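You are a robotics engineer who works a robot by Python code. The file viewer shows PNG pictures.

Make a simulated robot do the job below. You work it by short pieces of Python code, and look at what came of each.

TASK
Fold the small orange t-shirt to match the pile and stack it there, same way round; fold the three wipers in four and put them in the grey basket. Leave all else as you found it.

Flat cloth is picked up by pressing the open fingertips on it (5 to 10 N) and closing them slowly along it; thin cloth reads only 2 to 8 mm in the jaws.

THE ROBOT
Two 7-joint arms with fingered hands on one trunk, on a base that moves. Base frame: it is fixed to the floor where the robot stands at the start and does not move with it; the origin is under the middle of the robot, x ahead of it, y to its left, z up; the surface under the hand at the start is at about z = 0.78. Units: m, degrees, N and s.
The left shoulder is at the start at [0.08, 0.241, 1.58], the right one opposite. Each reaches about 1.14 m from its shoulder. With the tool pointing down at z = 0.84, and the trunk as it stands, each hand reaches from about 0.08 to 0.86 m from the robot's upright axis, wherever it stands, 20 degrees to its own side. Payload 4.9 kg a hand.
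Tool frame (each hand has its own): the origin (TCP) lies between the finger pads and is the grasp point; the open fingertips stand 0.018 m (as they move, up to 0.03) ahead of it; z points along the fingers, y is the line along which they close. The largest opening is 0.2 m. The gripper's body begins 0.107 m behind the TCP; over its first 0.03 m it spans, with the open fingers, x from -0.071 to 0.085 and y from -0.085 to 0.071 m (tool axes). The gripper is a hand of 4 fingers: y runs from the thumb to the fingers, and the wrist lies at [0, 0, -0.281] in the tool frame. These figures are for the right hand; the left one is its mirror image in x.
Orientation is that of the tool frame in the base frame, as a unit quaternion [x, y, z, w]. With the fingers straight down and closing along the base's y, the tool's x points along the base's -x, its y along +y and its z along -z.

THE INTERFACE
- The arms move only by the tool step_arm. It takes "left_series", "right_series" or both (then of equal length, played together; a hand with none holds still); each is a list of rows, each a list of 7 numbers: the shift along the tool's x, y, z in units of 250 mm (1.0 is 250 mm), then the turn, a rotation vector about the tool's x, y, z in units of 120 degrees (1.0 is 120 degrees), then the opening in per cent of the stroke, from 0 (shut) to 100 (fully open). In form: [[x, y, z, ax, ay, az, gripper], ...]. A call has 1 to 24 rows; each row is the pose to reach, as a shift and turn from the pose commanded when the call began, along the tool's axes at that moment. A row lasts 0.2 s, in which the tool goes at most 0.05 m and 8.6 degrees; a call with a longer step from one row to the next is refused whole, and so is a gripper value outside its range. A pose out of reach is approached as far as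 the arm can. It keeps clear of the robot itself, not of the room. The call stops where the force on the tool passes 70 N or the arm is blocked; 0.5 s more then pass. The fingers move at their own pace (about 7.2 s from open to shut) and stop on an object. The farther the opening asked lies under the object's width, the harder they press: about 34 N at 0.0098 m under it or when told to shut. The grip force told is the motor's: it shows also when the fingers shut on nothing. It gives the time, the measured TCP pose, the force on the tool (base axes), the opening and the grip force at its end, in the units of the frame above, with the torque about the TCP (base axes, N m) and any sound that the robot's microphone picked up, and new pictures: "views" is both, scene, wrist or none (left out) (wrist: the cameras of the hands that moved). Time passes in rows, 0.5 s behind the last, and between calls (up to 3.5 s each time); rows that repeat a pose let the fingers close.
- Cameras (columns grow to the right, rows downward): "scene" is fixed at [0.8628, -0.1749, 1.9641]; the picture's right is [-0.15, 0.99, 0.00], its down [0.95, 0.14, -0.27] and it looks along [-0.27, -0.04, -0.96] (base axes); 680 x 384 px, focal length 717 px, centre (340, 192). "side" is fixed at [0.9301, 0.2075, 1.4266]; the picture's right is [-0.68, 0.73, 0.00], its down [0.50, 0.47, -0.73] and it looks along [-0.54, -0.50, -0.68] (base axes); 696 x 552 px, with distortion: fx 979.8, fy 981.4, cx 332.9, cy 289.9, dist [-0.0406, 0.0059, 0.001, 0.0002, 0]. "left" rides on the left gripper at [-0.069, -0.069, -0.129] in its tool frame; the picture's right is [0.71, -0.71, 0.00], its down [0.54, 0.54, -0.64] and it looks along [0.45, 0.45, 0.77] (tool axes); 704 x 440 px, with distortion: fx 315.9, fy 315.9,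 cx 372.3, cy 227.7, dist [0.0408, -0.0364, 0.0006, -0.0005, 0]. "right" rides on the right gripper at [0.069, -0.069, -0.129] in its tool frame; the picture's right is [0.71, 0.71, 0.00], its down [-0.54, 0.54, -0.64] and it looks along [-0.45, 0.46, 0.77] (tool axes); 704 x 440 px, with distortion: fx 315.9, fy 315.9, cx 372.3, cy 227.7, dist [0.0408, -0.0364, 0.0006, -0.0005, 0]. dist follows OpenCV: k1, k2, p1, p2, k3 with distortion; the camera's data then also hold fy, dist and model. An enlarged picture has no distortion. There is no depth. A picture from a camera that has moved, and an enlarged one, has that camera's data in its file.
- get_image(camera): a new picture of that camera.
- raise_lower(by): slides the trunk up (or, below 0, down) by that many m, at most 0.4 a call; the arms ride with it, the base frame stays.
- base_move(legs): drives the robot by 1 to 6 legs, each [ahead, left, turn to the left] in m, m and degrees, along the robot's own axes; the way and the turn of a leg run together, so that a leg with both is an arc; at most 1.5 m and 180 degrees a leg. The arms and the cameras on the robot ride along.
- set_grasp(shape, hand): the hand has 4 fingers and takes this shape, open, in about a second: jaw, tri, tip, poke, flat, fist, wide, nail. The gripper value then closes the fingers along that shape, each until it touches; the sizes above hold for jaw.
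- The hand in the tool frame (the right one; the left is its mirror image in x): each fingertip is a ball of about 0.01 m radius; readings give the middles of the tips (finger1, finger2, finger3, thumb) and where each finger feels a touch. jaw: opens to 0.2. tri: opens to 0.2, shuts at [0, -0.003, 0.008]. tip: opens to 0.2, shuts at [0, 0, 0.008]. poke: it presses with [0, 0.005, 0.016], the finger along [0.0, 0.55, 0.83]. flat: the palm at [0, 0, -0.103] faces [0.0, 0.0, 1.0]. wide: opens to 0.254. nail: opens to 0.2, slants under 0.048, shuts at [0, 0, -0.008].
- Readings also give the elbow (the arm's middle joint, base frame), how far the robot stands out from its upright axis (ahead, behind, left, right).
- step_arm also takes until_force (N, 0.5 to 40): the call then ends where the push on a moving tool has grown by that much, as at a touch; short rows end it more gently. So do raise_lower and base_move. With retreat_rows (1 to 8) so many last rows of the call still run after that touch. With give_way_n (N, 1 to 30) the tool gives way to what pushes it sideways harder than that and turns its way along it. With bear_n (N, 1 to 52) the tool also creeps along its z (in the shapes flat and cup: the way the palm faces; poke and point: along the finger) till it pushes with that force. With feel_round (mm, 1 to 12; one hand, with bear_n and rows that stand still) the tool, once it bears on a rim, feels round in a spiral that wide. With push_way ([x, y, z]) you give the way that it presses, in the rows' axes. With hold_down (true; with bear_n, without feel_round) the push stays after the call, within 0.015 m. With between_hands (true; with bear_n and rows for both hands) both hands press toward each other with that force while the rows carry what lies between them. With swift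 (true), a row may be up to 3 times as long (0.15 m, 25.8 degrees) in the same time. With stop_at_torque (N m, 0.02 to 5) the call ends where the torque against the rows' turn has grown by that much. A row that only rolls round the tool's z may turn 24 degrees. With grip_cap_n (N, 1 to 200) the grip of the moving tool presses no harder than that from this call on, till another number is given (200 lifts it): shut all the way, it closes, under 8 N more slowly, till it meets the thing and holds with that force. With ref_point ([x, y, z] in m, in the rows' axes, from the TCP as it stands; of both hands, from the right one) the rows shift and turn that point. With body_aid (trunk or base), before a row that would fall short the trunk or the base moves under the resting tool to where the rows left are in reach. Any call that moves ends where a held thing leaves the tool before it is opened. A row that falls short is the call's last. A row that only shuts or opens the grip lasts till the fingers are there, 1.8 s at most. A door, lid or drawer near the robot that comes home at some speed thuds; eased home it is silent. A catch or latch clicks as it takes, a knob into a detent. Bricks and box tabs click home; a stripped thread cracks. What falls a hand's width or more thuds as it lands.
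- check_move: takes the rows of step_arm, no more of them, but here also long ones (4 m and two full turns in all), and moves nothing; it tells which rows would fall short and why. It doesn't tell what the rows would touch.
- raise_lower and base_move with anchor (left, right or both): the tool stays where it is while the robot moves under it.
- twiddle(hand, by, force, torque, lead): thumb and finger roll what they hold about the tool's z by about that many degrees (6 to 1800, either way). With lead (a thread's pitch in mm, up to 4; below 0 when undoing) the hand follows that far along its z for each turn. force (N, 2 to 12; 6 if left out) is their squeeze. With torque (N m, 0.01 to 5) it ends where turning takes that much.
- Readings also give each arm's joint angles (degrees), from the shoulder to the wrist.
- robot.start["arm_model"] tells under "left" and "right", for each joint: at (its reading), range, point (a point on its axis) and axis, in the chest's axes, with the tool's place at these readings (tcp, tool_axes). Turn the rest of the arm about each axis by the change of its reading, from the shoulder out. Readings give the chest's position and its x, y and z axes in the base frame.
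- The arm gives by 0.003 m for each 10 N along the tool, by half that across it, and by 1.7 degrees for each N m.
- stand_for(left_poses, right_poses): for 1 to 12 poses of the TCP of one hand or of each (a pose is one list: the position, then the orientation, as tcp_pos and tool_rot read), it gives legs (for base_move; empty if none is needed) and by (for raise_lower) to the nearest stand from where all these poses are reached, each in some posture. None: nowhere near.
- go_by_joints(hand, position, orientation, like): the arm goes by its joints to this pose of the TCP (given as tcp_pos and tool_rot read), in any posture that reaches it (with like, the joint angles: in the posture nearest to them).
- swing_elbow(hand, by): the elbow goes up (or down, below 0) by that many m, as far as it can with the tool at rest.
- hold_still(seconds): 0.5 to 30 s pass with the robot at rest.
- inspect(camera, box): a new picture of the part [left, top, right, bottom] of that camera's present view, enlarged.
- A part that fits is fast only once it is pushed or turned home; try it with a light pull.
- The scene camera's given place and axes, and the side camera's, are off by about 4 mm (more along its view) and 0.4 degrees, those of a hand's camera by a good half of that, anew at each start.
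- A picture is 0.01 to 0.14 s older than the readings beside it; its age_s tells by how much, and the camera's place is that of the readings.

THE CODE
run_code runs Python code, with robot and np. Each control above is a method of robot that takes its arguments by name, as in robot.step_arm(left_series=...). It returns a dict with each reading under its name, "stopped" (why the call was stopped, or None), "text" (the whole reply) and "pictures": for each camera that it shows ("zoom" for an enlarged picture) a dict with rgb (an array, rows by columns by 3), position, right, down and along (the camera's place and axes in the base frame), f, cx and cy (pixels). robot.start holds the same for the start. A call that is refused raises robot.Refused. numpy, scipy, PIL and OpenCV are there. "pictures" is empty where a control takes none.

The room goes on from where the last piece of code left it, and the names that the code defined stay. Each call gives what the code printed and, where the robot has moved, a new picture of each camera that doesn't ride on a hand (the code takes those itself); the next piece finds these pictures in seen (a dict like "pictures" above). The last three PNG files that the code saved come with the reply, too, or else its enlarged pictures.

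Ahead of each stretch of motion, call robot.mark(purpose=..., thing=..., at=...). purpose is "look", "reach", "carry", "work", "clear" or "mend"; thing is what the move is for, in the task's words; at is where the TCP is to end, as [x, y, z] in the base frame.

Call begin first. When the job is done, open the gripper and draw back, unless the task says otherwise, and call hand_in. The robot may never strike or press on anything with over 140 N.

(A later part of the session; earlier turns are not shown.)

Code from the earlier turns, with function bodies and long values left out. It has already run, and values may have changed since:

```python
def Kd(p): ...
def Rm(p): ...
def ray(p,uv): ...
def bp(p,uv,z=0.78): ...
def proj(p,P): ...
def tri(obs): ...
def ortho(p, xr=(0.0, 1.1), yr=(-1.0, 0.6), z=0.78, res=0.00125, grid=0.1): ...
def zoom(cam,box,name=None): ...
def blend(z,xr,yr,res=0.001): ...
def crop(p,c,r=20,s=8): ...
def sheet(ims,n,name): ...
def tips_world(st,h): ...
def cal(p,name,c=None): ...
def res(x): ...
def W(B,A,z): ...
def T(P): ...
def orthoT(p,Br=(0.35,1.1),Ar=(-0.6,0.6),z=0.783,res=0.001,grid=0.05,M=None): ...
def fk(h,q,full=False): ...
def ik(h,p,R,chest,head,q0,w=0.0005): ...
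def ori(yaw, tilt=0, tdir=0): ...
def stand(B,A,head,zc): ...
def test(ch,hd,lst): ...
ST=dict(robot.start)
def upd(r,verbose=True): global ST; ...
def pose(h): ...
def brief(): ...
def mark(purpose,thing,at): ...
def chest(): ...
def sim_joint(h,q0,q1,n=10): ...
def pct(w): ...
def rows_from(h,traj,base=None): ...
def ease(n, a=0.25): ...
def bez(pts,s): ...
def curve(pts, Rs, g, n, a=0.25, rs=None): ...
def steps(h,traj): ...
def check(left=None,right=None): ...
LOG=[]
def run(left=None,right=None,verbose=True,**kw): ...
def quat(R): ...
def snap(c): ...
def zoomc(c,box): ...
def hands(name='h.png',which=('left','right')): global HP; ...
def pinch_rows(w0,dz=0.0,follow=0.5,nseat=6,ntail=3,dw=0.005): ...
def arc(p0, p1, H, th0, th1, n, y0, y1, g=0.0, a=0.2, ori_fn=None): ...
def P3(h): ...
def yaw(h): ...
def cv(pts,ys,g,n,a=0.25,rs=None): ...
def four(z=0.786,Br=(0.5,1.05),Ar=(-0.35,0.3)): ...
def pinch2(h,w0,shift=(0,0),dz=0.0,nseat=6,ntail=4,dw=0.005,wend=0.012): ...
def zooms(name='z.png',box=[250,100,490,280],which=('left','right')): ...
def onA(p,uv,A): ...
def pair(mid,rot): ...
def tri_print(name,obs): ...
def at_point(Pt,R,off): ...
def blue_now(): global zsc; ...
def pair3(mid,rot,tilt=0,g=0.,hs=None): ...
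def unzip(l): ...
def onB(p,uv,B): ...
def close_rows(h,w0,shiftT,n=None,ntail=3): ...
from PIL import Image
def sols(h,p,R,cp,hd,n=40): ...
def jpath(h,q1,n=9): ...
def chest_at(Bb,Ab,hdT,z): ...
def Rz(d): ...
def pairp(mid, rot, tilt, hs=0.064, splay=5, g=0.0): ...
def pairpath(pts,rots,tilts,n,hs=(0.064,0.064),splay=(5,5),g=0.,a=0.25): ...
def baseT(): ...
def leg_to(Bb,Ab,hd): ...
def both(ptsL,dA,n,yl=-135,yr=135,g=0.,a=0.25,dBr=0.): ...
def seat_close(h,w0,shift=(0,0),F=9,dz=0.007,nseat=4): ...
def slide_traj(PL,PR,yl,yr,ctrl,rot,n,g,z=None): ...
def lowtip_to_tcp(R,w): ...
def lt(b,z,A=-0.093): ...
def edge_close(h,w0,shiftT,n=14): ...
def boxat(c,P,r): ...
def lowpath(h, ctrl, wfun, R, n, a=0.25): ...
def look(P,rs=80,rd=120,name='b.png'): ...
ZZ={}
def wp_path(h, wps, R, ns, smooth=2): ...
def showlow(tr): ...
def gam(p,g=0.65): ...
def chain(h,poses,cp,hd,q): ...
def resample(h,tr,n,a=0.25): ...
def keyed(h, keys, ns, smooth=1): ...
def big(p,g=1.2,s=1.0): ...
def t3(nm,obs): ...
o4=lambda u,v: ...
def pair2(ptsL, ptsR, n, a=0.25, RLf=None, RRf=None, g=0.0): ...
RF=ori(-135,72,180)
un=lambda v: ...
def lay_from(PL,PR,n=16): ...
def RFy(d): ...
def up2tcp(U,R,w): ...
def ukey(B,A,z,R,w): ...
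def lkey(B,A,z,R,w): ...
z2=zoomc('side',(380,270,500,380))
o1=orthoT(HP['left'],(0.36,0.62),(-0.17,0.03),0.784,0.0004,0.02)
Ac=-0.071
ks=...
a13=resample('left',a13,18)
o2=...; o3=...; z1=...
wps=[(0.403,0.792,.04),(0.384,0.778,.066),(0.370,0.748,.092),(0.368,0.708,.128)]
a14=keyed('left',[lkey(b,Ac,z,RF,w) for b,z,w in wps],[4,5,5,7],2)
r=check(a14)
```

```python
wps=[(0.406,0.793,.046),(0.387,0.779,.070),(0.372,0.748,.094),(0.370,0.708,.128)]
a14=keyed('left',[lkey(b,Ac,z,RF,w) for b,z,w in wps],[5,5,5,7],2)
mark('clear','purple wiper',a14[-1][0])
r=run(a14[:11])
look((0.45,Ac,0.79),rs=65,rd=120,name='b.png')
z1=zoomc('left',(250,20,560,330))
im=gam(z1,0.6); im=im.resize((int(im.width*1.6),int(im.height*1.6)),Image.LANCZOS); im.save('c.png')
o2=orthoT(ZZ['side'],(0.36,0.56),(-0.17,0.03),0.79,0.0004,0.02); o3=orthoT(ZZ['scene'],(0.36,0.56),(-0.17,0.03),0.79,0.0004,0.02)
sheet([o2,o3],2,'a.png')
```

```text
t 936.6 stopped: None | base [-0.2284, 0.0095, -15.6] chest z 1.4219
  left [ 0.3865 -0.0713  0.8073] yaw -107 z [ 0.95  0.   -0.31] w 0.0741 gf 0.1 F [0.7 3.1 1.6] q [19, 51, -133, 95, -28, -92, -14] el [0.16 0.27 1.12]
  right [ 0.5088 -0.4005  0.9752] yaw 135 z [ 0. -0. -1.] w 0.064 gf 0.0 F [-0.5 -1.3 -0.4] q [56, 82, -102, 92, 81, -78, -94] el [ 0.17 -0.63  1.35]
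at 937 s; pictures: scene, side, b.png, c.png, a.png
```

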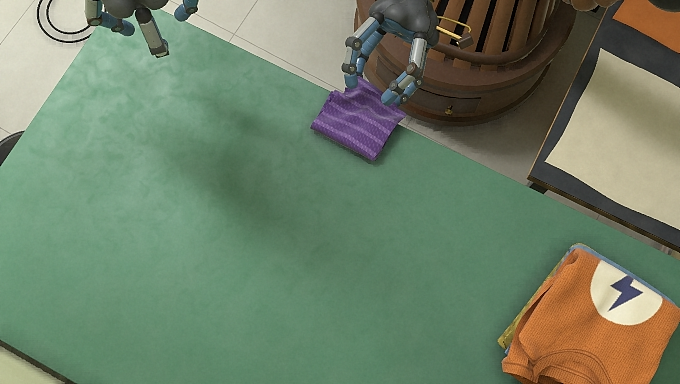

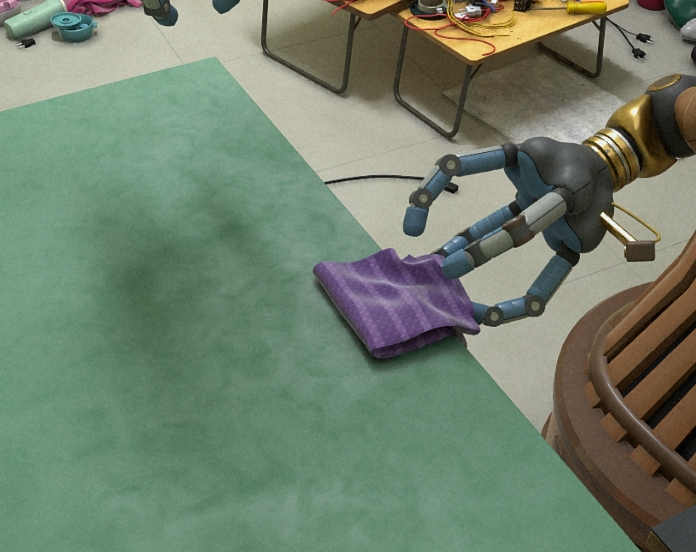

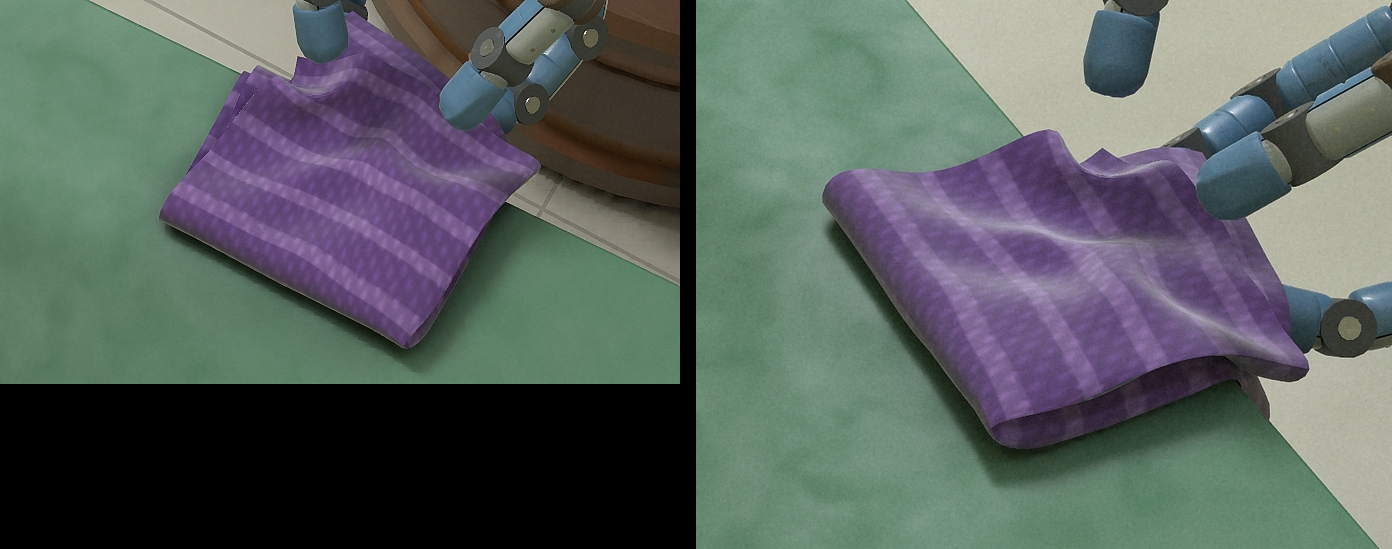

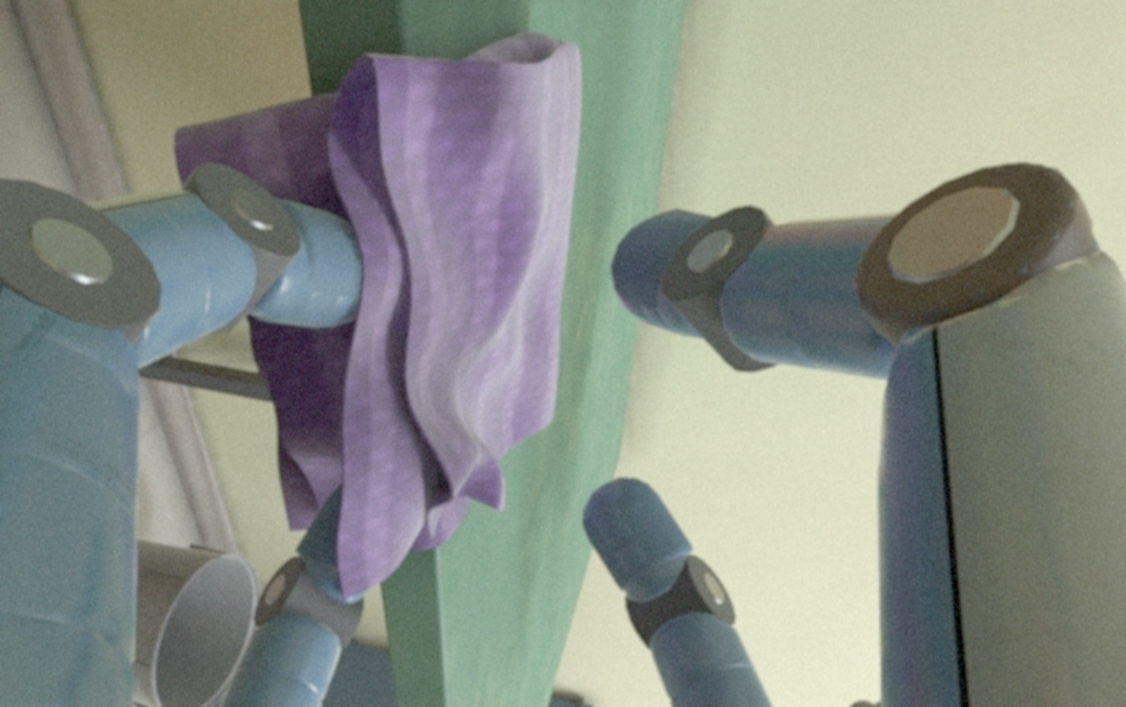

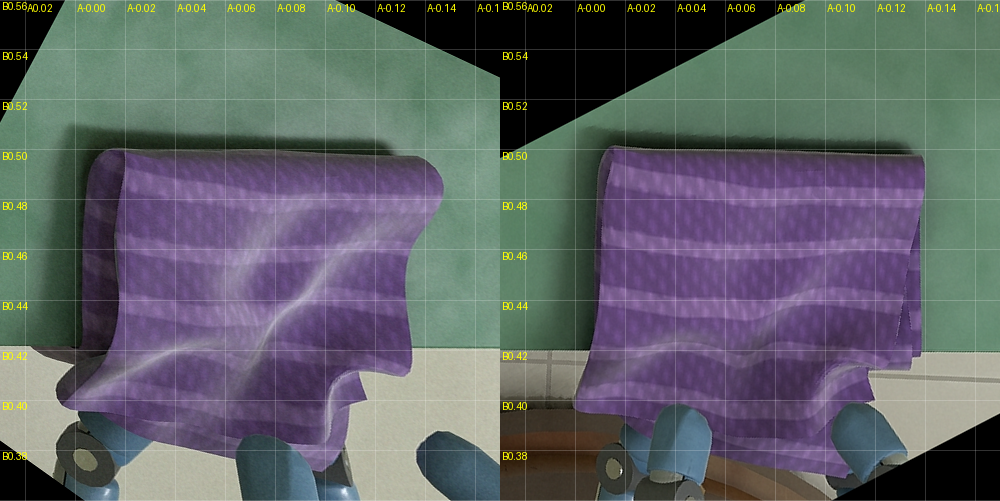

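```python
r=run(a14[11:])
look((0.45,Ac,0.79),rs=65,rd=120,name='b.png')
z1=zoomc('left',(250,20,560,330))
im=gam(z1,0.6); im=im.resize((int(im.width*1.6),int(im.height*1.6)),Image.LANCZOS); im.save('c.png')
o2=orthoT(ZZ['side'],(0.36,0.56),(-0.17,0.03),0.79,0.0004,0.02); o3=orthoT(ZZ['scene'],(0.36,0.56),(-0.17,0.03),0.79,0.0004,0.02)
sheet([o2,o3],2,'a.png')
print([T(t).round(3).tolist() for t in tips_world(ST,'left')])
```

```text
t 939.3 stopped: None | base [-0.2284, 0.0095, -15.6] chest z 1.4219
  left [ 0.3795 -0.0712  0.7597] yaw -107 z [ 0.95 -0.   -0.31] w 0.1276 gf 0.1 F [-2.5  2.1  1.5] q [17, 48, -134, 88, -30, -89, -10] el [0.15 0.26 1.1 ]
  right [ 0.5087 -0.4005  0.9752] yaw 135 z [ 0. -0. -1.] w 0.064 gf 0.1 F [-0.6 -1.5 -0.3] q [56, 82, -102, 92, 81, -78, -94] el [ 0.17 -0.63  1.35]
[[0.372, -0.019, 0.708], [0.371, -0.124, 0.707], [0.403, -0.124, 0.806], [0.403, -0.02, 0.806]]
at 939 s; pictures: scene, side, b.png, c.png, a.png
```

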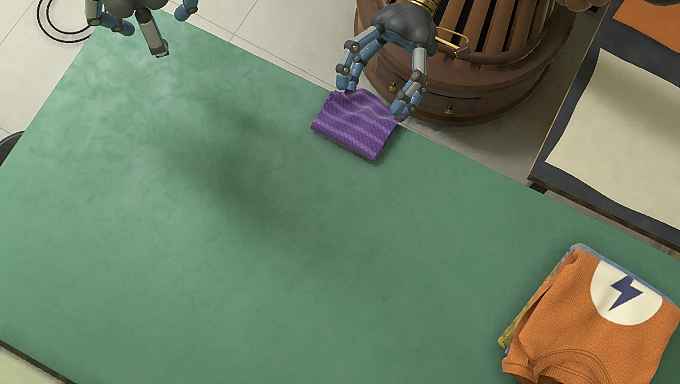

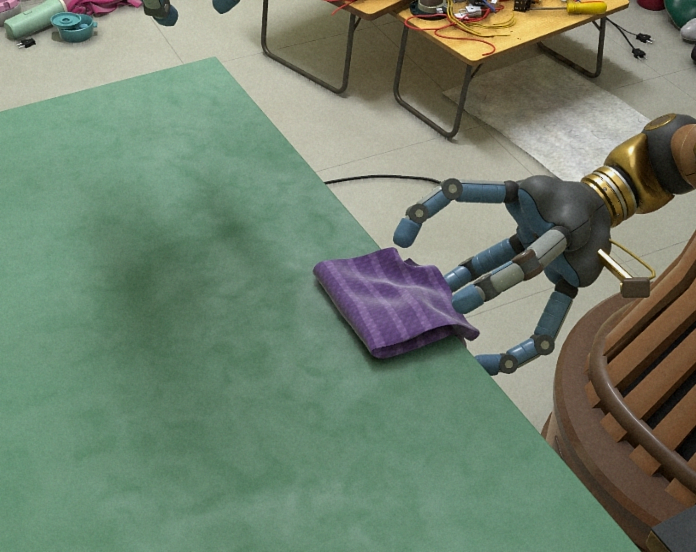

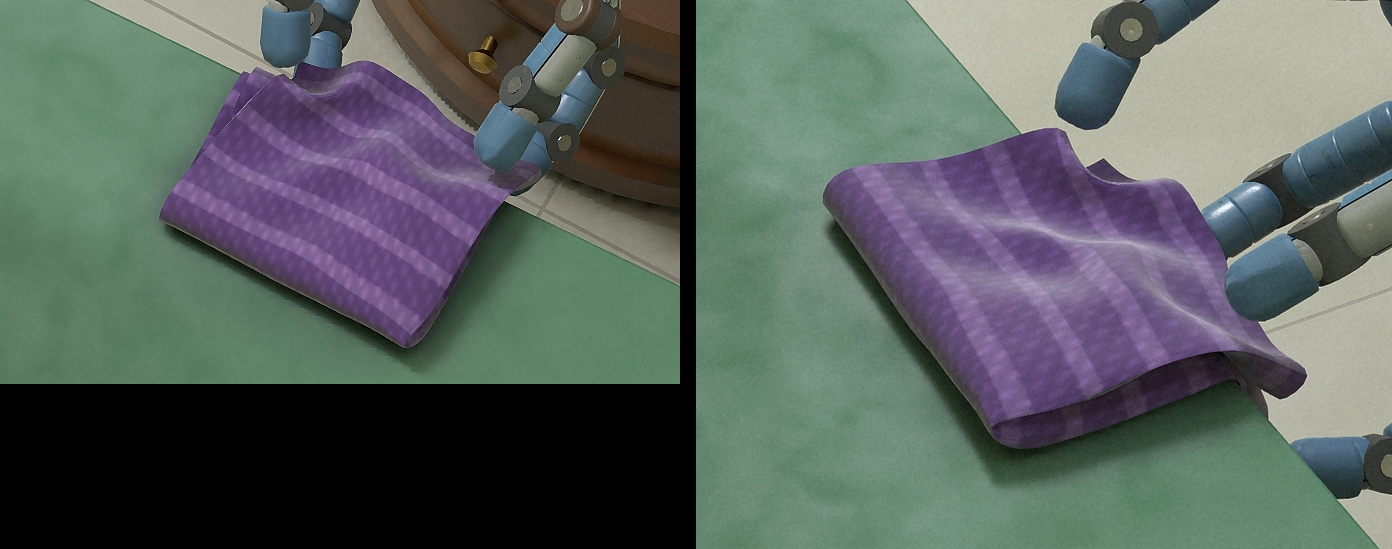

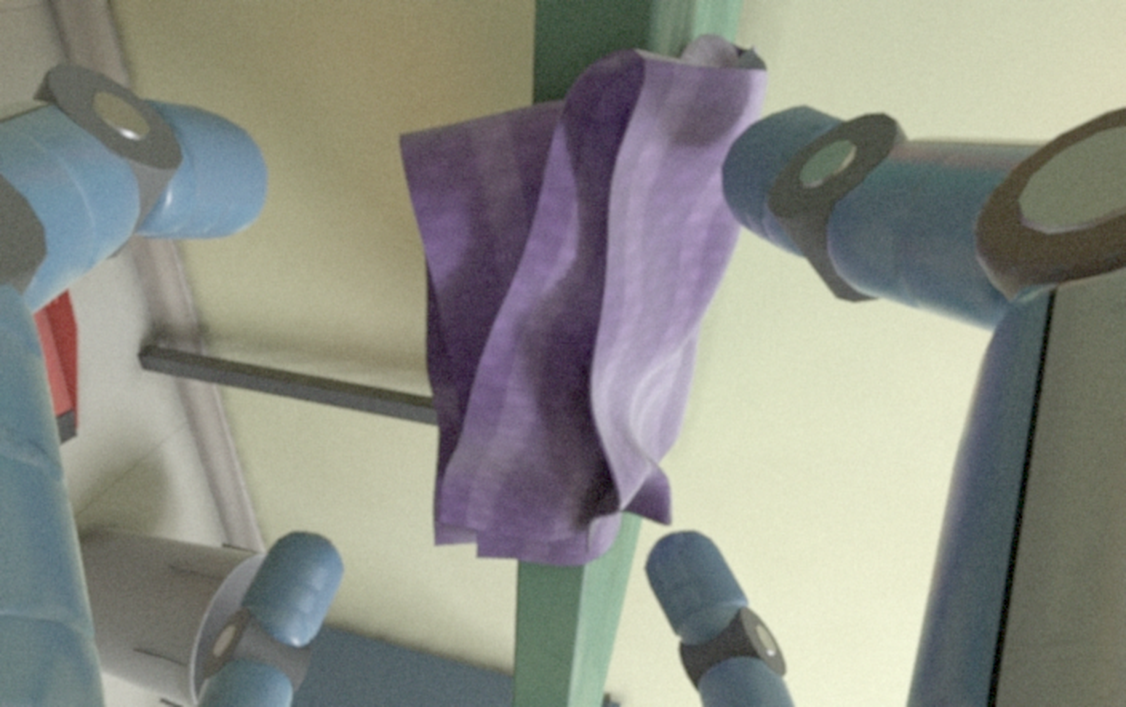

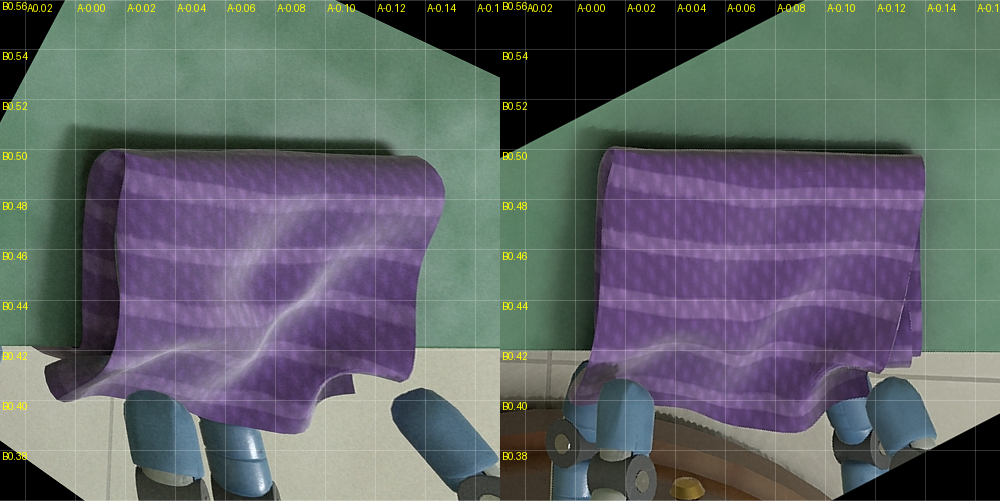

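```python
Ac=-0.069
ks=[lkey(0.403,Ac,0.717,RF,0.124),lkey(0.428,Ac,0.729,RF,0.104),lkey(0.430,Ac,0.7435,RF,0.076)]
a15=keyed('left',ks,[4,4,6],1)
showlow(a15)
mark('reach','purple wiper',a15[-1][0])
r=run(a15)
print([T(t).round(3).tolist() for t in tips_world(ST,'left')])
look((0.44,Ac,0.79),rs=65,rd=110,name='b.png')
z1=zoomc('left',(250,20,560,330))
im=gam(z1,0.6); im=im.resize((int(im.width*1.6),int(im.height*1.6)),Image.LANCZOS); im.save('c.png')
```

```text
[ 0.387 -0.071  0.762] low [ 0.379 -0.071  0.71 ] up [ 0.411 -0.071  0.809] 0.127
[ 0.395 -0.07   0.764] low [ 0.387 -0.07   0.712] up [ 0.419 -0.07   0.81 ] 0.126
[ 0.403 -0.07   0.766] low [ 0.395 -0.07   0.715] up [ 0.427 -0.07   0.812] 0.125
[ 0.411 -0.069  0.768] low [ 0.403 -0.069  0.717] up [ 0.434 -0.069  0.813] 0.123
[ 0.417 -0.069  0.769] low [ 0.409 -0.069  0.72 ] up [ 0.44  -0.069  0.813] 0.119
[ 0.423 -0.069  0.771] low [ 0.416 -0.069  0.723] up [ 0.445 -0.069  0.813] 0.114
[ 0.428 -0.069  0.772] low [ 0.422 -0.069  0.726] up [ 0.45  -0.069  0.813] 0.109
[ 0.432 -0.069  0.773] low [ 0.427 -0.069  0.729] up [ 0.454 -0.069  0.812] 0.104
[ 0.434 -0.069  0.774] low [ 0.428 -0.069  0.731] up [ 0.454 -0.069  0.812] 0.099
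[ 0.434 -0.069  0.775] low [ 0.429 -0.069  0.734] up [ 0.454 -0.069  0.811] 0.095
[ 0.433 -0.069  0.776] low [ 0.429 -0.069  0.736] up [ 0.453 -0.069  0.81 ] 0.09
[ 0.433 -0.069  0.777] low [ 0.429 -0.069  0.739] up [ 0.452 -0.069  0.81 ] 0.085
[ 0.433 -0.069  0.777] low [ 0.43  -0.069  0.741] up [ 0.452 -0.069  0.809] 0.081
[ 0.433 -0.069  0.778] low [ 0.43  -0.069  0.744] up [ 0.451 -0.069  0.808] 0.076
t 943.1 stopped: None | base [-0.2284, 0.0096, -15.6] chest z 1.4226
  left [ 0.4316 -0.0691  0.7769] yaw -107 z [ 0.95 -0.01 -0.31] w 0.0625 gf 2.9 F [ -2.6   5.2 -10.3] q [17, 51, -132, 86, -28, -85, -11] el [0.17 0.26 1.12]
  right [ 0.5085 -0.4007  0.9757] yaw 135 z [ 0. -0. -1.] w 0.064 gf 0.1 F [-0.4 -1.  -0.6] q [56, 82, -102, 93, 81, -78, -94] el [ 0.17 -0.63  1.35]
[[0.429, -0.046, 0.746], [0.428, -0.094, 0.747], [0.444, -0.093, 0.798], [0.446, -0.043, 0.8]]
at 943 s; pictures: scene, side, b.png, c.png
```

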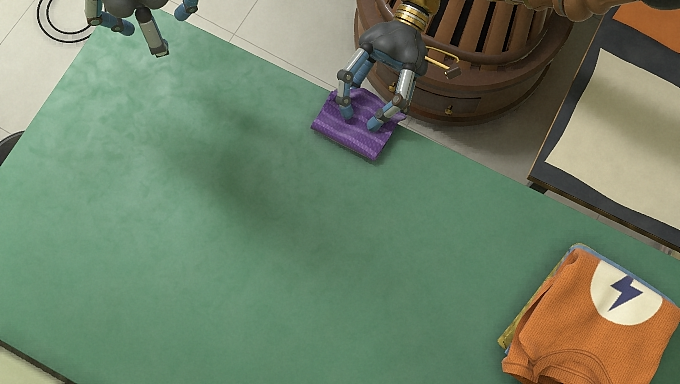

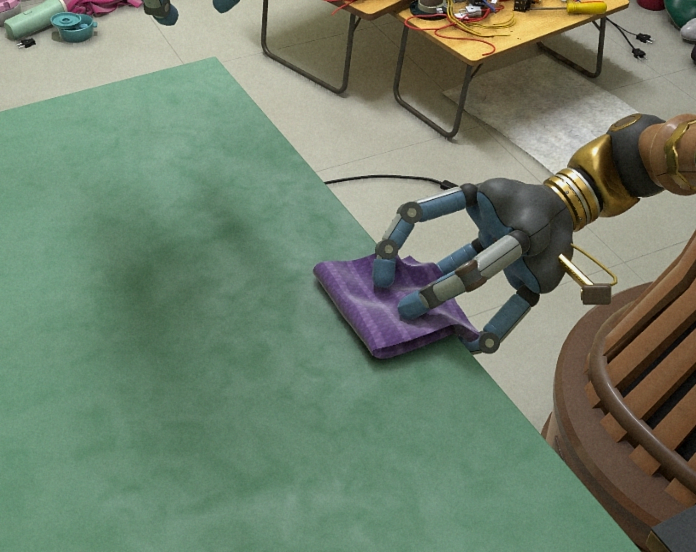

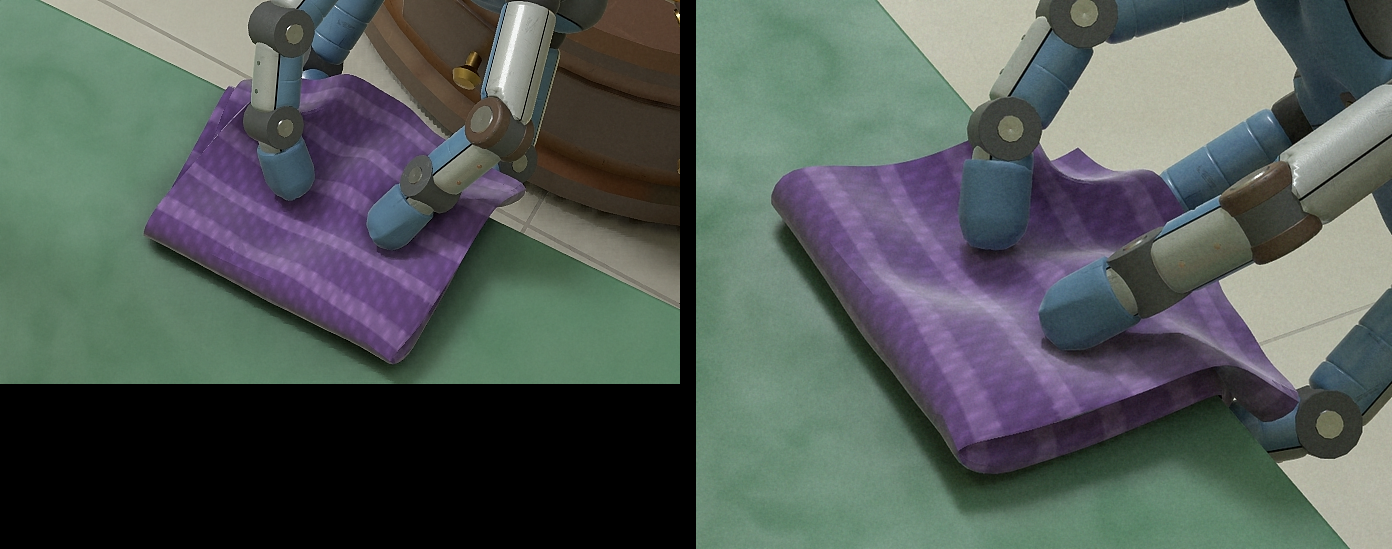

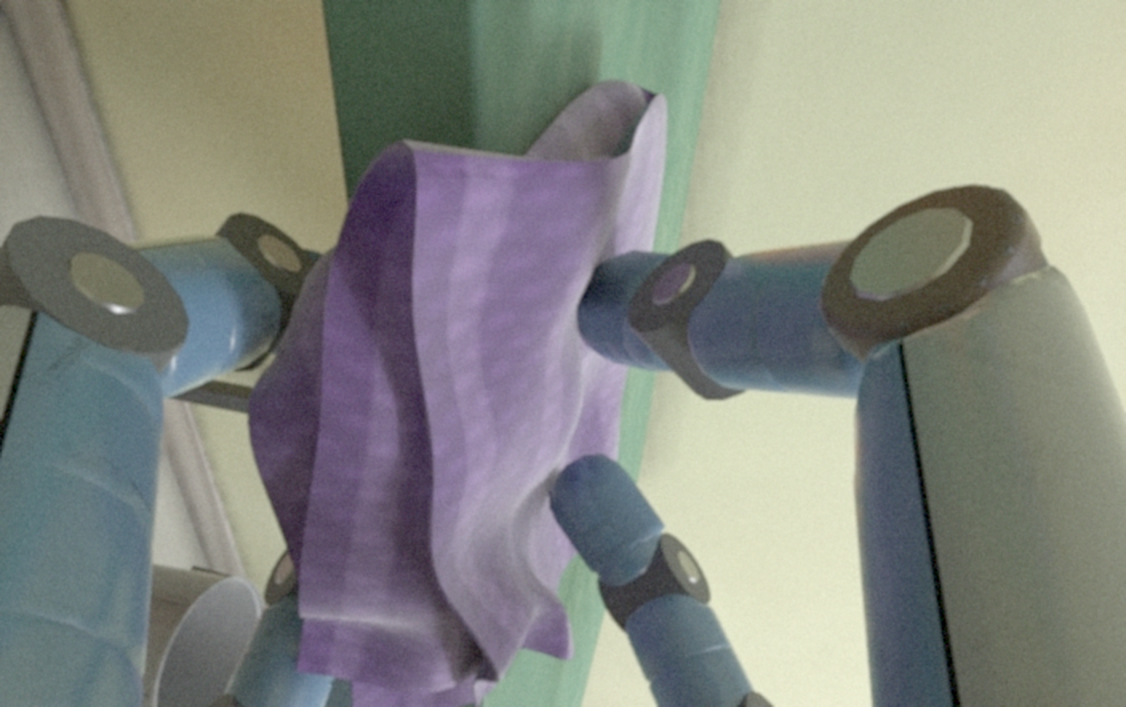

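```python
za=zoomc('left',(290,90,410,200)); zb=zoomc('side',(445,305,515,365))
sheet([gam(za,0.5),gam(zb,0.5)],2,'c.png')
print(LOG[-1][:900])
```

```text
time: 943.1
left_tcp_pos: [0.3856, -0.2059, 0.7769]
left_tool_rot: [0.685, -0.43, 0.574, -0.13]
left_wrist_force: [-0.8, 5.8, -10.3]
left_wrist_torque: [-0.72, -0.34, -1.28]
left_gripper_width: 0.0625
left_gripper_force: 2.9
left_shape: jaw
left_fingertips: [[-0.038, 0.0051, 0.0072], [-0.0034, 0.0378, 0.0062], [0.034, -0.0002, 0.0049], [0.0002, -0.037, 0.0061]]
left_touch: [-, [0.0015, 0.0308, 0.0041], -, -]
left_joint angles: [16.7, 50.8, -131.6, 86.2, -28.0, -85.0, -11.0]
left_elbow: [0.243, 0.193, 1.119]
right_tcp_pos: [0.3504, -0.5444, 0.9757]
right_tool_rot: [-0.223, 0.975, -0.001, 0.0]
right_wrist_force: [-0.7, -0.8, -0.6]
right_wrist_torque: [0.4, 0.18, 0.23]
right_gripper_width: 0.064
right_gripper_force: 0.1
right_shape: jaw
right_fingertips: [[0.0408, -0.0007, 0.008], [-0.0001, 0.0408, 0.008], [-0.0415, 0.0003, 0.0078], [-0.0004, -0.0415, 0.0075]]
right_joint angles: [56.5, 82.
at 943 s; pictures: c.png
```

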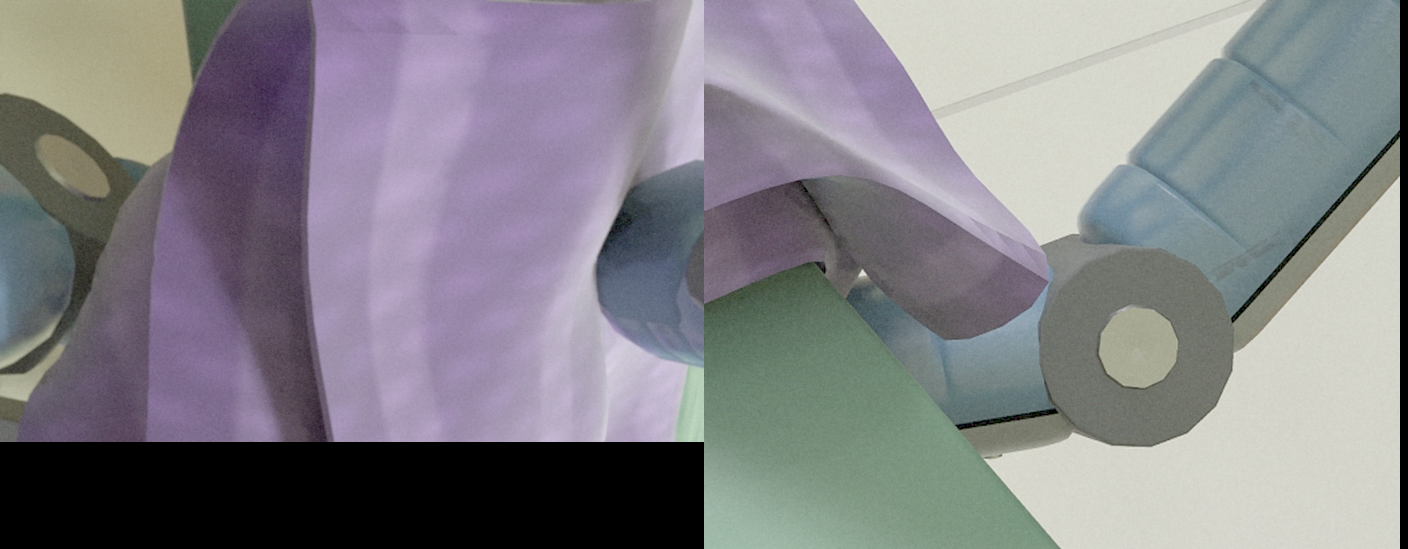

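```python
cmd=(a15[-1][0],a15[-1][1])
w=0.106
U0=np.array([0.447,Ac,0.7962]); U1=np.array([0.428,Ac,0.796])
tr=[]
for k in range(1,9):
    wk=min(w,0.070+0.0056*k) ; s=min(1,k/7)
    Uk=np.array([0.446,Ac,0.800])*(1-s)+U0*s
    wgeo=min(w,0.056+0.0062*k)
    tr.append((W(*up2tcp(Uk,RF,wgeo)),RF,pct(max(wk,0.082))))
for s in ease(6,0.25):
    tr.append((W(*up2tcp(U0+(U1-U0)*min(s,1),RF,w)),RF,pct(w)))
showlow(tr)
mark('mend','purple wiper',tr[-1][0])
r=upd(robot.step_arm(left_series=rows_from('left',tr,cmd))); LOG.append(r['text'])
print([T(t).round(3).tolist() for t in tips_world(ST,'left')])
look((0.44,Ac,0.79),rs=65,rd=110,name='b.png')
z1=zoomc('left',(250,20,560,330))
im=gam(z1,0.6); im=im.resize((int(im.width*1.6),int(im.height*1.6)),Image.LANCZOS); im.save('c.png')
o2=orthoT(ZZ['side'],(0.36,0.56),(-0.17,0.03),0.79,0.0004,0.02); o3=orthoT(ZZ['scene'],(0.36,0.56),(-0.17,0.03),0.79,0.0004,0.02)
sheet([o2,o3],2,'a.png')
```

```text
[ 0.43  -0.069  0.774] low [ 0.426 -0.069  0.738] up [ 0.448 -0.069  0.806] 0.082
[ 0.429 -0.069  0.772] low [ 0.425 -0.069  0.735] up [ 0.448 -0.069  0.803] 0.082
[ 0.428 -0.069  0.769] low [ 0.424 -0.069  0.731] up [ 0.448 -0.069  0.802] 0.087
[ 0.428 -0.069  0.766] low [ 0.423 -0.069  0.726] up [ 0.448 -0.069  0.802] 0.092
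[ 0.427 -0.069  0.764] low [ 0.422 -0.069  0.722] up [ 0.448 -0.069  0.801] 0.098
[ 0.427 -0.069  0.761] low [ 0.421 -0.069  0.717] up [ 0.448 -0.069  0.8  ] 0.104
[ 0.426 -0.069  0.759] low [ 0.42  -0.069  0.714] up [ 0.448 -0.069  0.798] 0.106
[ 0.426 -0.069  0.756] low [ 0.42  -0.069  0.712] up [ 0.447 -0.069  0.796] 0.106
[ 0.424 -0.069  0.756] low [ 0.418 -0.069  0.711] up [ 0.445 -0.069  0.796] 0.106
[ 0.42  -0.069  0.756] low [ 0.414 -0.069  0.711] up [ 0.441 -0.069  0.796] 0.106
[ 0.416 -0.069  0.756] low [ 0.41  -0.069  0.711] up [ 0.438 -0.069  0.796] 0.106
[ 0.412 -0.069  0.756] low [ 0.406 -0.069  0.711] up [ 0.434 -0.069  0.796] 0.106
[ 0.408 -0.069  0.756] low [ 0.402 -0.069  0.711] up [ 0.43  -0.069  0.796] 0.106
[ 0.407 -0.069  0.756] low [ 0.4   -0.069  0.711] up [ 0.428 -0.069  0.796] 0.106
t 946.2 stopped: None | base [-0.2284, 0.0095, -15.6] chest z 1.4226
  left [ 0.406  -0.0688  0.7568] yaw -107 z [ 0.95 -0.   -0.31] w 0.1057 gf 0.0 F [ 0.6  2.1 -0.8] q [17, 48, -133, 85, -30, -86, -10] el [0.15 0.26 1.1 ]
  right [ 0.5087 -0.4005  0.9752] yaw 135 z [ 0. -0. -1.] w 0.064 gf 0.1 F [-0.4 -0.9 -0.8] q [56, 82, -102, 92, 81, -78, -94] el [ 0.17 -0.63  1.35]
[[0.4, -0.024, 0.713], [0.4, -0.112, 0.713], [0.427, -0.113, 0.796], [0.428, -0.024, 0.797]]
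at 946 s; pictures: scene, side, b.png, c.png, a.png
```

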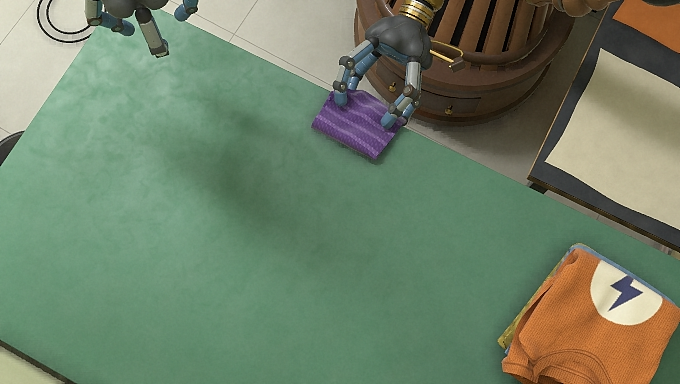

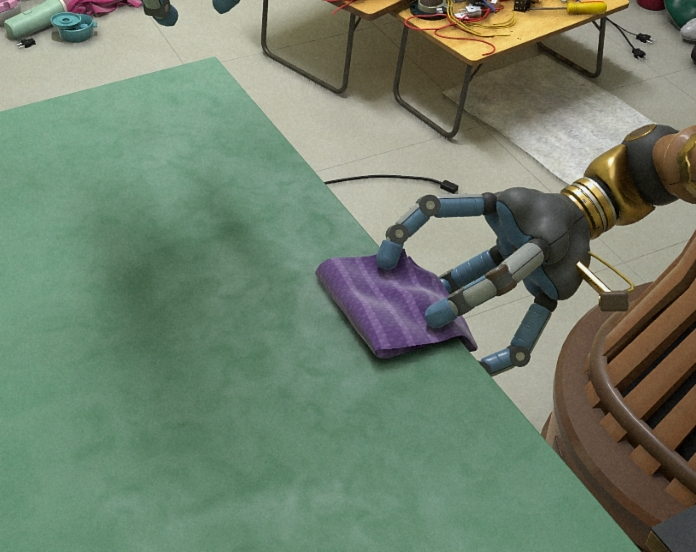

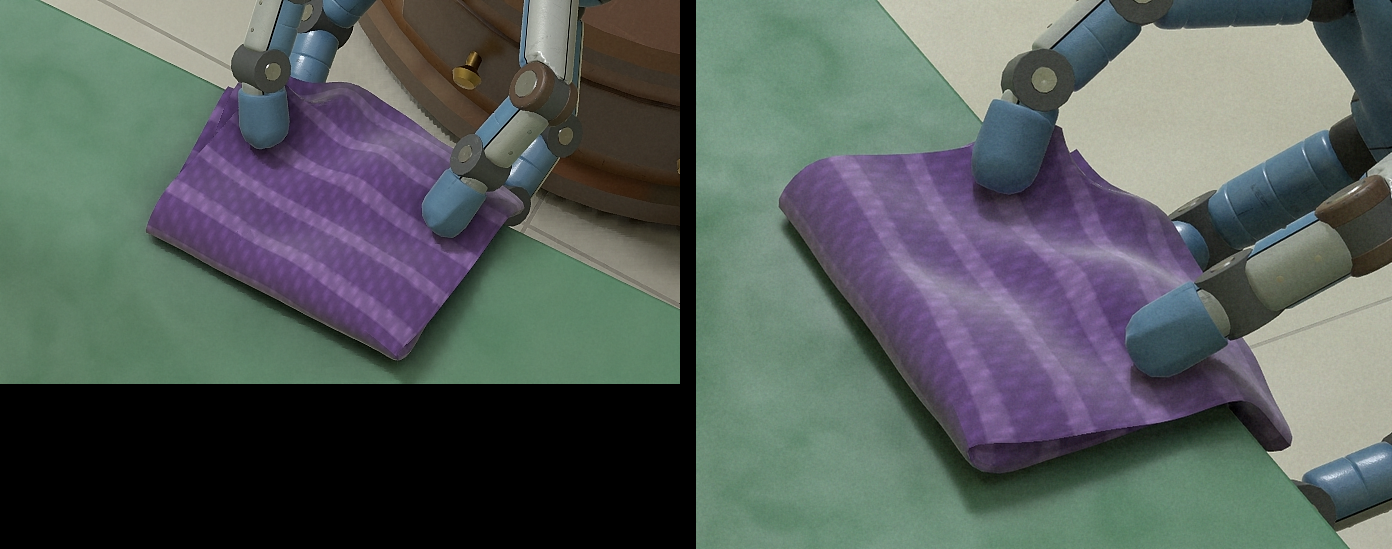

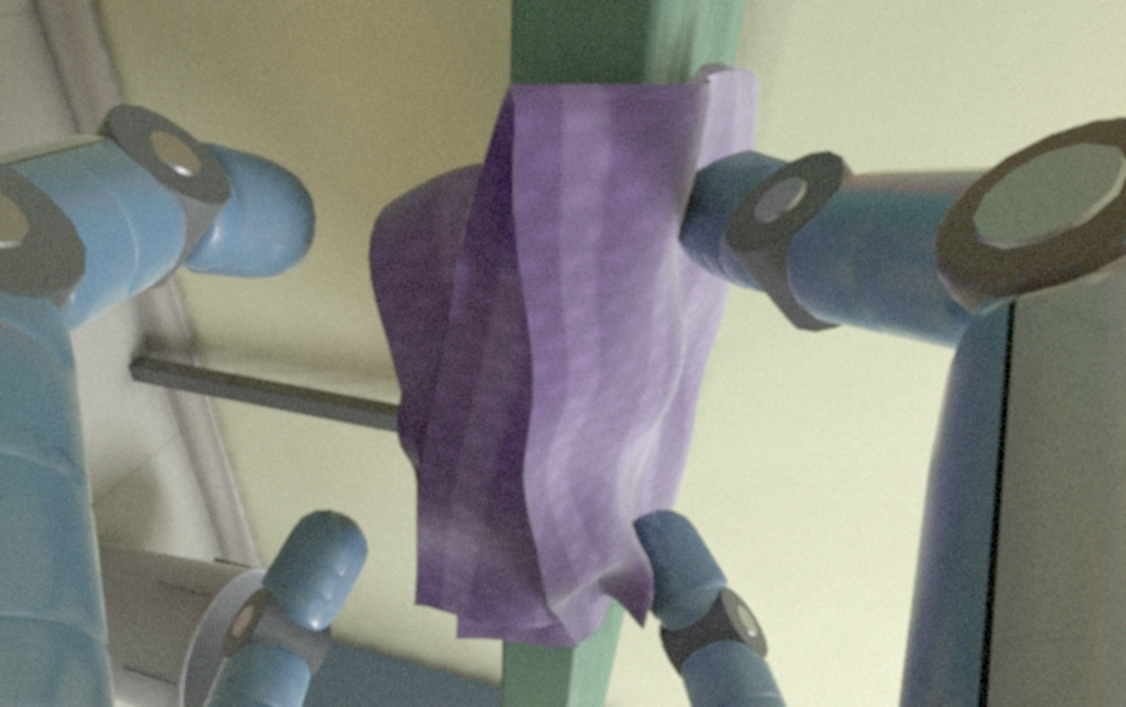

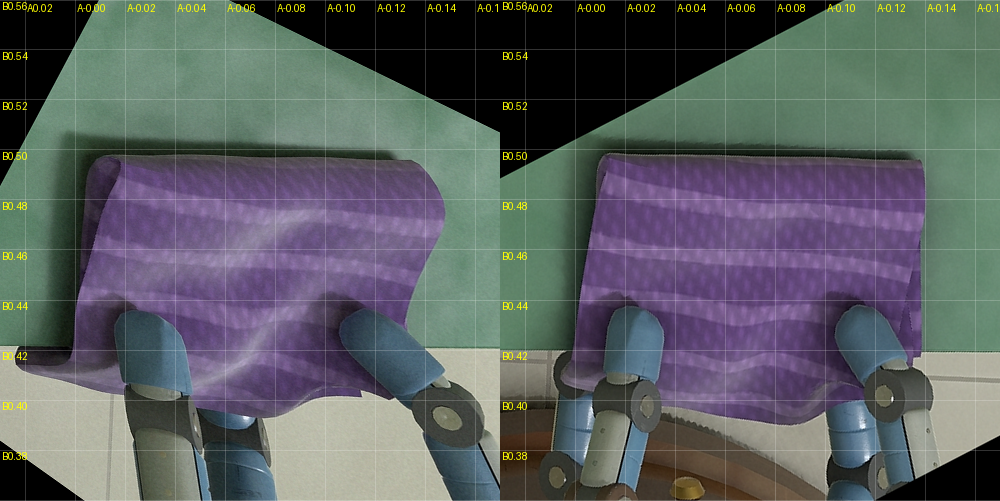

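```python
for uv in [(513,88),(475,166),(385,205),(372,260),(400,425),(418,602),(458,637),(530,400),(455,300)]:
    u=(uv[0]/1.6,uv[1]/1.6); print(uv,[onB(z1,u,B).round(3).tolist() for B in (0.395,0.405,0.415)])
za=zoomc('left',(330,60,450,220)); gam(za,0.5).resize((1100,690),Image.LANCZOS).save('c.png')
```

```text
(513, 88) [[0.395, 0.002, 0.763], [0.405, -0.0, 0.761], [0.415, -0.002, 0.758]]
(475, 166) [[0.395, -0.009, 0.757], [0.405, -0.013, 0.754], [0.415, -0.016, 0.751]]
(385, 205) [[0.395, -0.017, 0.741], [0.405, -0.021, 0.737], [0.415, -0.025, 0.732]]
(372, 260) [[0.395, -0.027, 0.738], [0.405, -0.032, 0.733], [0.415, -0.037, 0.728]]
(400, 425) [[0.395, -0.063, 0.74], [0.405, -0.071, 0.735], [0.415, -0.08, 0.73]]
(418, 602) [[0.395, -0.12, 0.74], [0.405, -0.134, 0.735], [0.415, -0.147, 0.731]]
(458, 637) [[0.395, -0.131, 0.751], [0.405, -0.145, 0.747], [0.415, -0.159, 0.743]]
(530, 400) [[0.395, -0.051, 0.768], [0.405, -0.058, 0.765], [0.415, -0.065, 0.763]]
(455, 300) [[0.395, -0.033, 0.753], [0.405, -0.038, 0.75], [0.415, -0.044, 0.746]]
at 946 s; pictures: c.png
```

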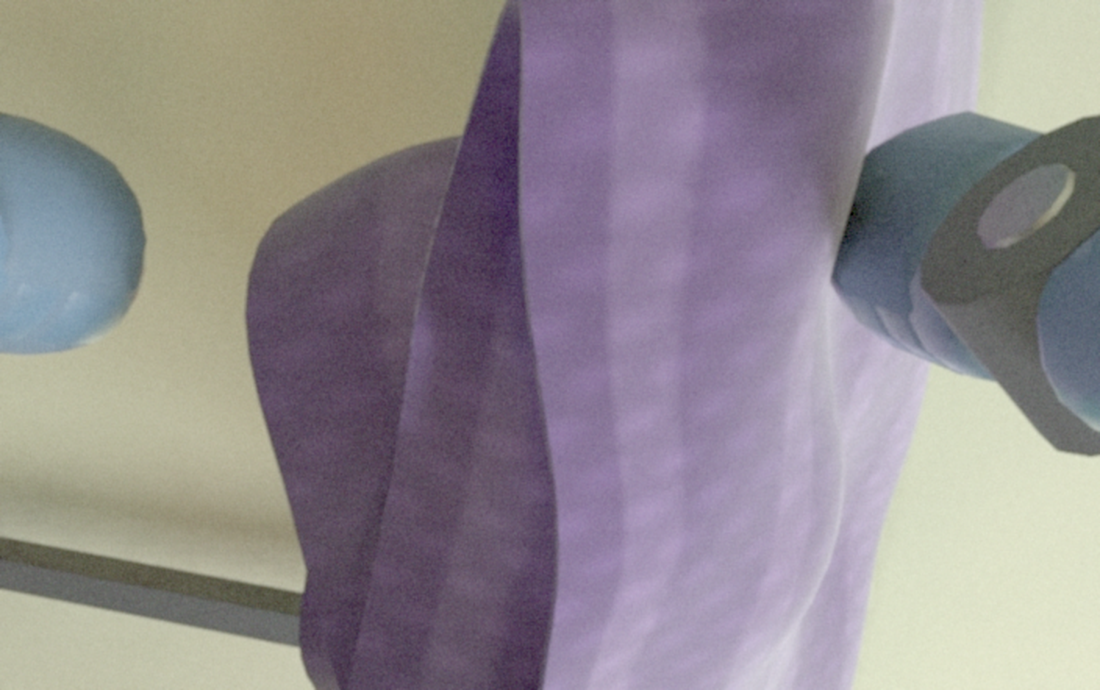

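```python
ks=[lkey(0.403,-0.075,0.716,RF,0.112),lkey(0.427,-0.083,0.717,RF,0.112),lkey(0.427,-0.083,0.7375,RF,0.077),lkey(0.422,-0.082,0.742,RF,0.077),lkey(0.398,-0.076,0.745,RF,0.077),lkey(0.396,-0.070,0.766,RF,0.052)]
a16=keyed('left',ks,[2,3,7,2,4,5],0)
showlow(a16)
r=check(a16)
if 'every row' in r['text']:
    mark('reach','purple wiper',a16[-1][0])
    r=run(a16)
    print([T(t).round(3).tolist() for t in tips_world(ST,'left')])
    look((0.43,Ac,0.79),rs=65,rd=110,name='b.png')
    z1=zoomc('left',(250,20,560,330))
    im=gam(z1,0.6); im=im.resize((int(im.width*1.6),int(im.height*1.6)),Image.LANCZOS); im.save('c.png')
    o2=orthoT(ZZ['side'],(0.34,0.54),(-0.17,0.03),0.785,0.0004,0.02); o3=orthoT(ZZ['scene'],(0.34,0.54),(-0.17,0.03),0.785,0.0004,0.02)
    sheet([o2,o3],2,'a.png')
```

```text
[ 0.408 -0.072  0.76 ] low [ 0.401 -0.072  0.714] up [ 0.43  -0.072  0.801] 0.109
[ 0.41  -0.075  0.763] low [ 0.403 -0.075  0.716] up [ 0.432 -0.075  0.805] 0.112
[ 0.418 -0.078  0.763] low [ 0.411 -0.078  0.716] up [ 0.44  -0.078  0.805] 0.112
[ 0.426 -0.08   0.764] low [ 0.419 -0.08   0.717] up [ 0.448 -0.08   0.805] 0.112
[ 0.434 -0.083  0.764] low [ 0.427 -0.083  0.717] up [ 0.456 -0.083  0.806] 0.112
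[ 0.433 -0.083  0.765] low [ 0.427 -0.083  0.72 ] up [ 0.455 -0.083  0.805] 0.107
[ 0.433 -0.083  0.766] low [ 0.427 -0.083  0.723] up [ 0.454 -0.083  0.805] 0.102
[ 0.432 -0.083  0.768] low [ 0.427 -0.083  0.726] up [ 0.453 -0.083  0.804] 0.097
[ 0.432 -0.083  0.769] low [ 0.427 -0.083  0.729] up [ 0.451 -0.083  0.804] 0.092
[ 0.431 -0.083  0.77 ] low [ 0.427 -0.083  0.732] up [ 0.45  -0.083  0.804] 0.087
[ 0.431 -0.083  0.771] low [ 0.427 -0.083  0.735] up [ 0.449 -0.083  0.803] 0.082
[ 0.43  -0.083  0.773] low [ 0.427 -0.083  0.738] up [ 0.448 -0.083  0.803] 0.077
[ 0.427 -0.083  0.775] low [ 0.425 -0.083  0.74 ] up [ 0.446 -0.082  0.805] 0.077
[ 0.425 -0.082  0.777] low [ 0.422 -0.082  0.742] up [ 0.443 -0.082  0.807] 0.077
[ 0.419 -0.08   0.778] low [ 0.416 -0.08   0.743] up [ 0.437 -0.08   0.808] 0.077
[ 0.413 -0.079  0.779] low [ 0.41  -0.079  0.744] up [ 0.431 -0.079  0.809] 0.077
[ 0.407 -0.078  0.779] low [ 0.404 -0.078  0.744] up [ 0.425 -0.077  0.809] 0.077
[ 0.401 -0.076  0.78 ] low [ 0.398 -0.076  0.745] up [ 0.419 -0.076  0.81 ] 0.077
[ 0.4   -0.075  0.783] low [ 0.398 -0.075  0.749] up [ 0.418 -0.075  0.811] 0.072
[ 0.399 -0.074  0.785] low [ 0.397 -0.074  0.753] up [ 0.416 -0.074  0.812] 0.067
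[ 0.398 -0.072  0.788] low [ 0.397 -0.072  0.758] up [ 0.415 -0.072  0.813] 0.062
[ 0.397 -0.071  0.79 ] low [ 0.396 -0.071  0.762] up [ 0.413 -0.071  0.814] 0.057
[ 0.396 -0.07   0.793] low [ 0.396 -0.07   0.766] up [ 0.412 -0.07   0.814] 0.052
left max step (np.float64(0.0084), np.float64(0.1))
every row is in reach
left fingertips at the last pose, as now bent (base frame): [[0.361, -0.152, 0.748], [0.332, -0.235, 0.748], [0.358, -0.244, 0.831], [0.387, -0.16, 0.832]]
t 951.1 stopped: None | base [-0.2284, 0.0095, -15.6] chest z 1.4225
  left [ 0.3965 -0.0696  0.792 ] yaw -107 z [ 0.95  0.   -0.31] w 0.0548 gf 0.1 F [-2.   0.4 -1.2] q [18, 50, -133, 92, -29, -90, -13] el [0.16 0.27 1.12]
  right [ 0.5088 -0.4004  0.9752] yaw 135 z [ 0. -0. -1.] w 0.064 gf 0.0 F [-0.5 -0.4 -0.3] q [56, 82, -102, 92, 81, -78, -94] el [ 0.17 -0.63  1.35]
[[0.395, -0.046, 0.768], [0.396, -0.093, 0.768], [0.41, -0.092, 0.812], [0.41, -0.045, 0.813]]
at 951 s; pictures: scene, side, b.png, c.png, a.png
```

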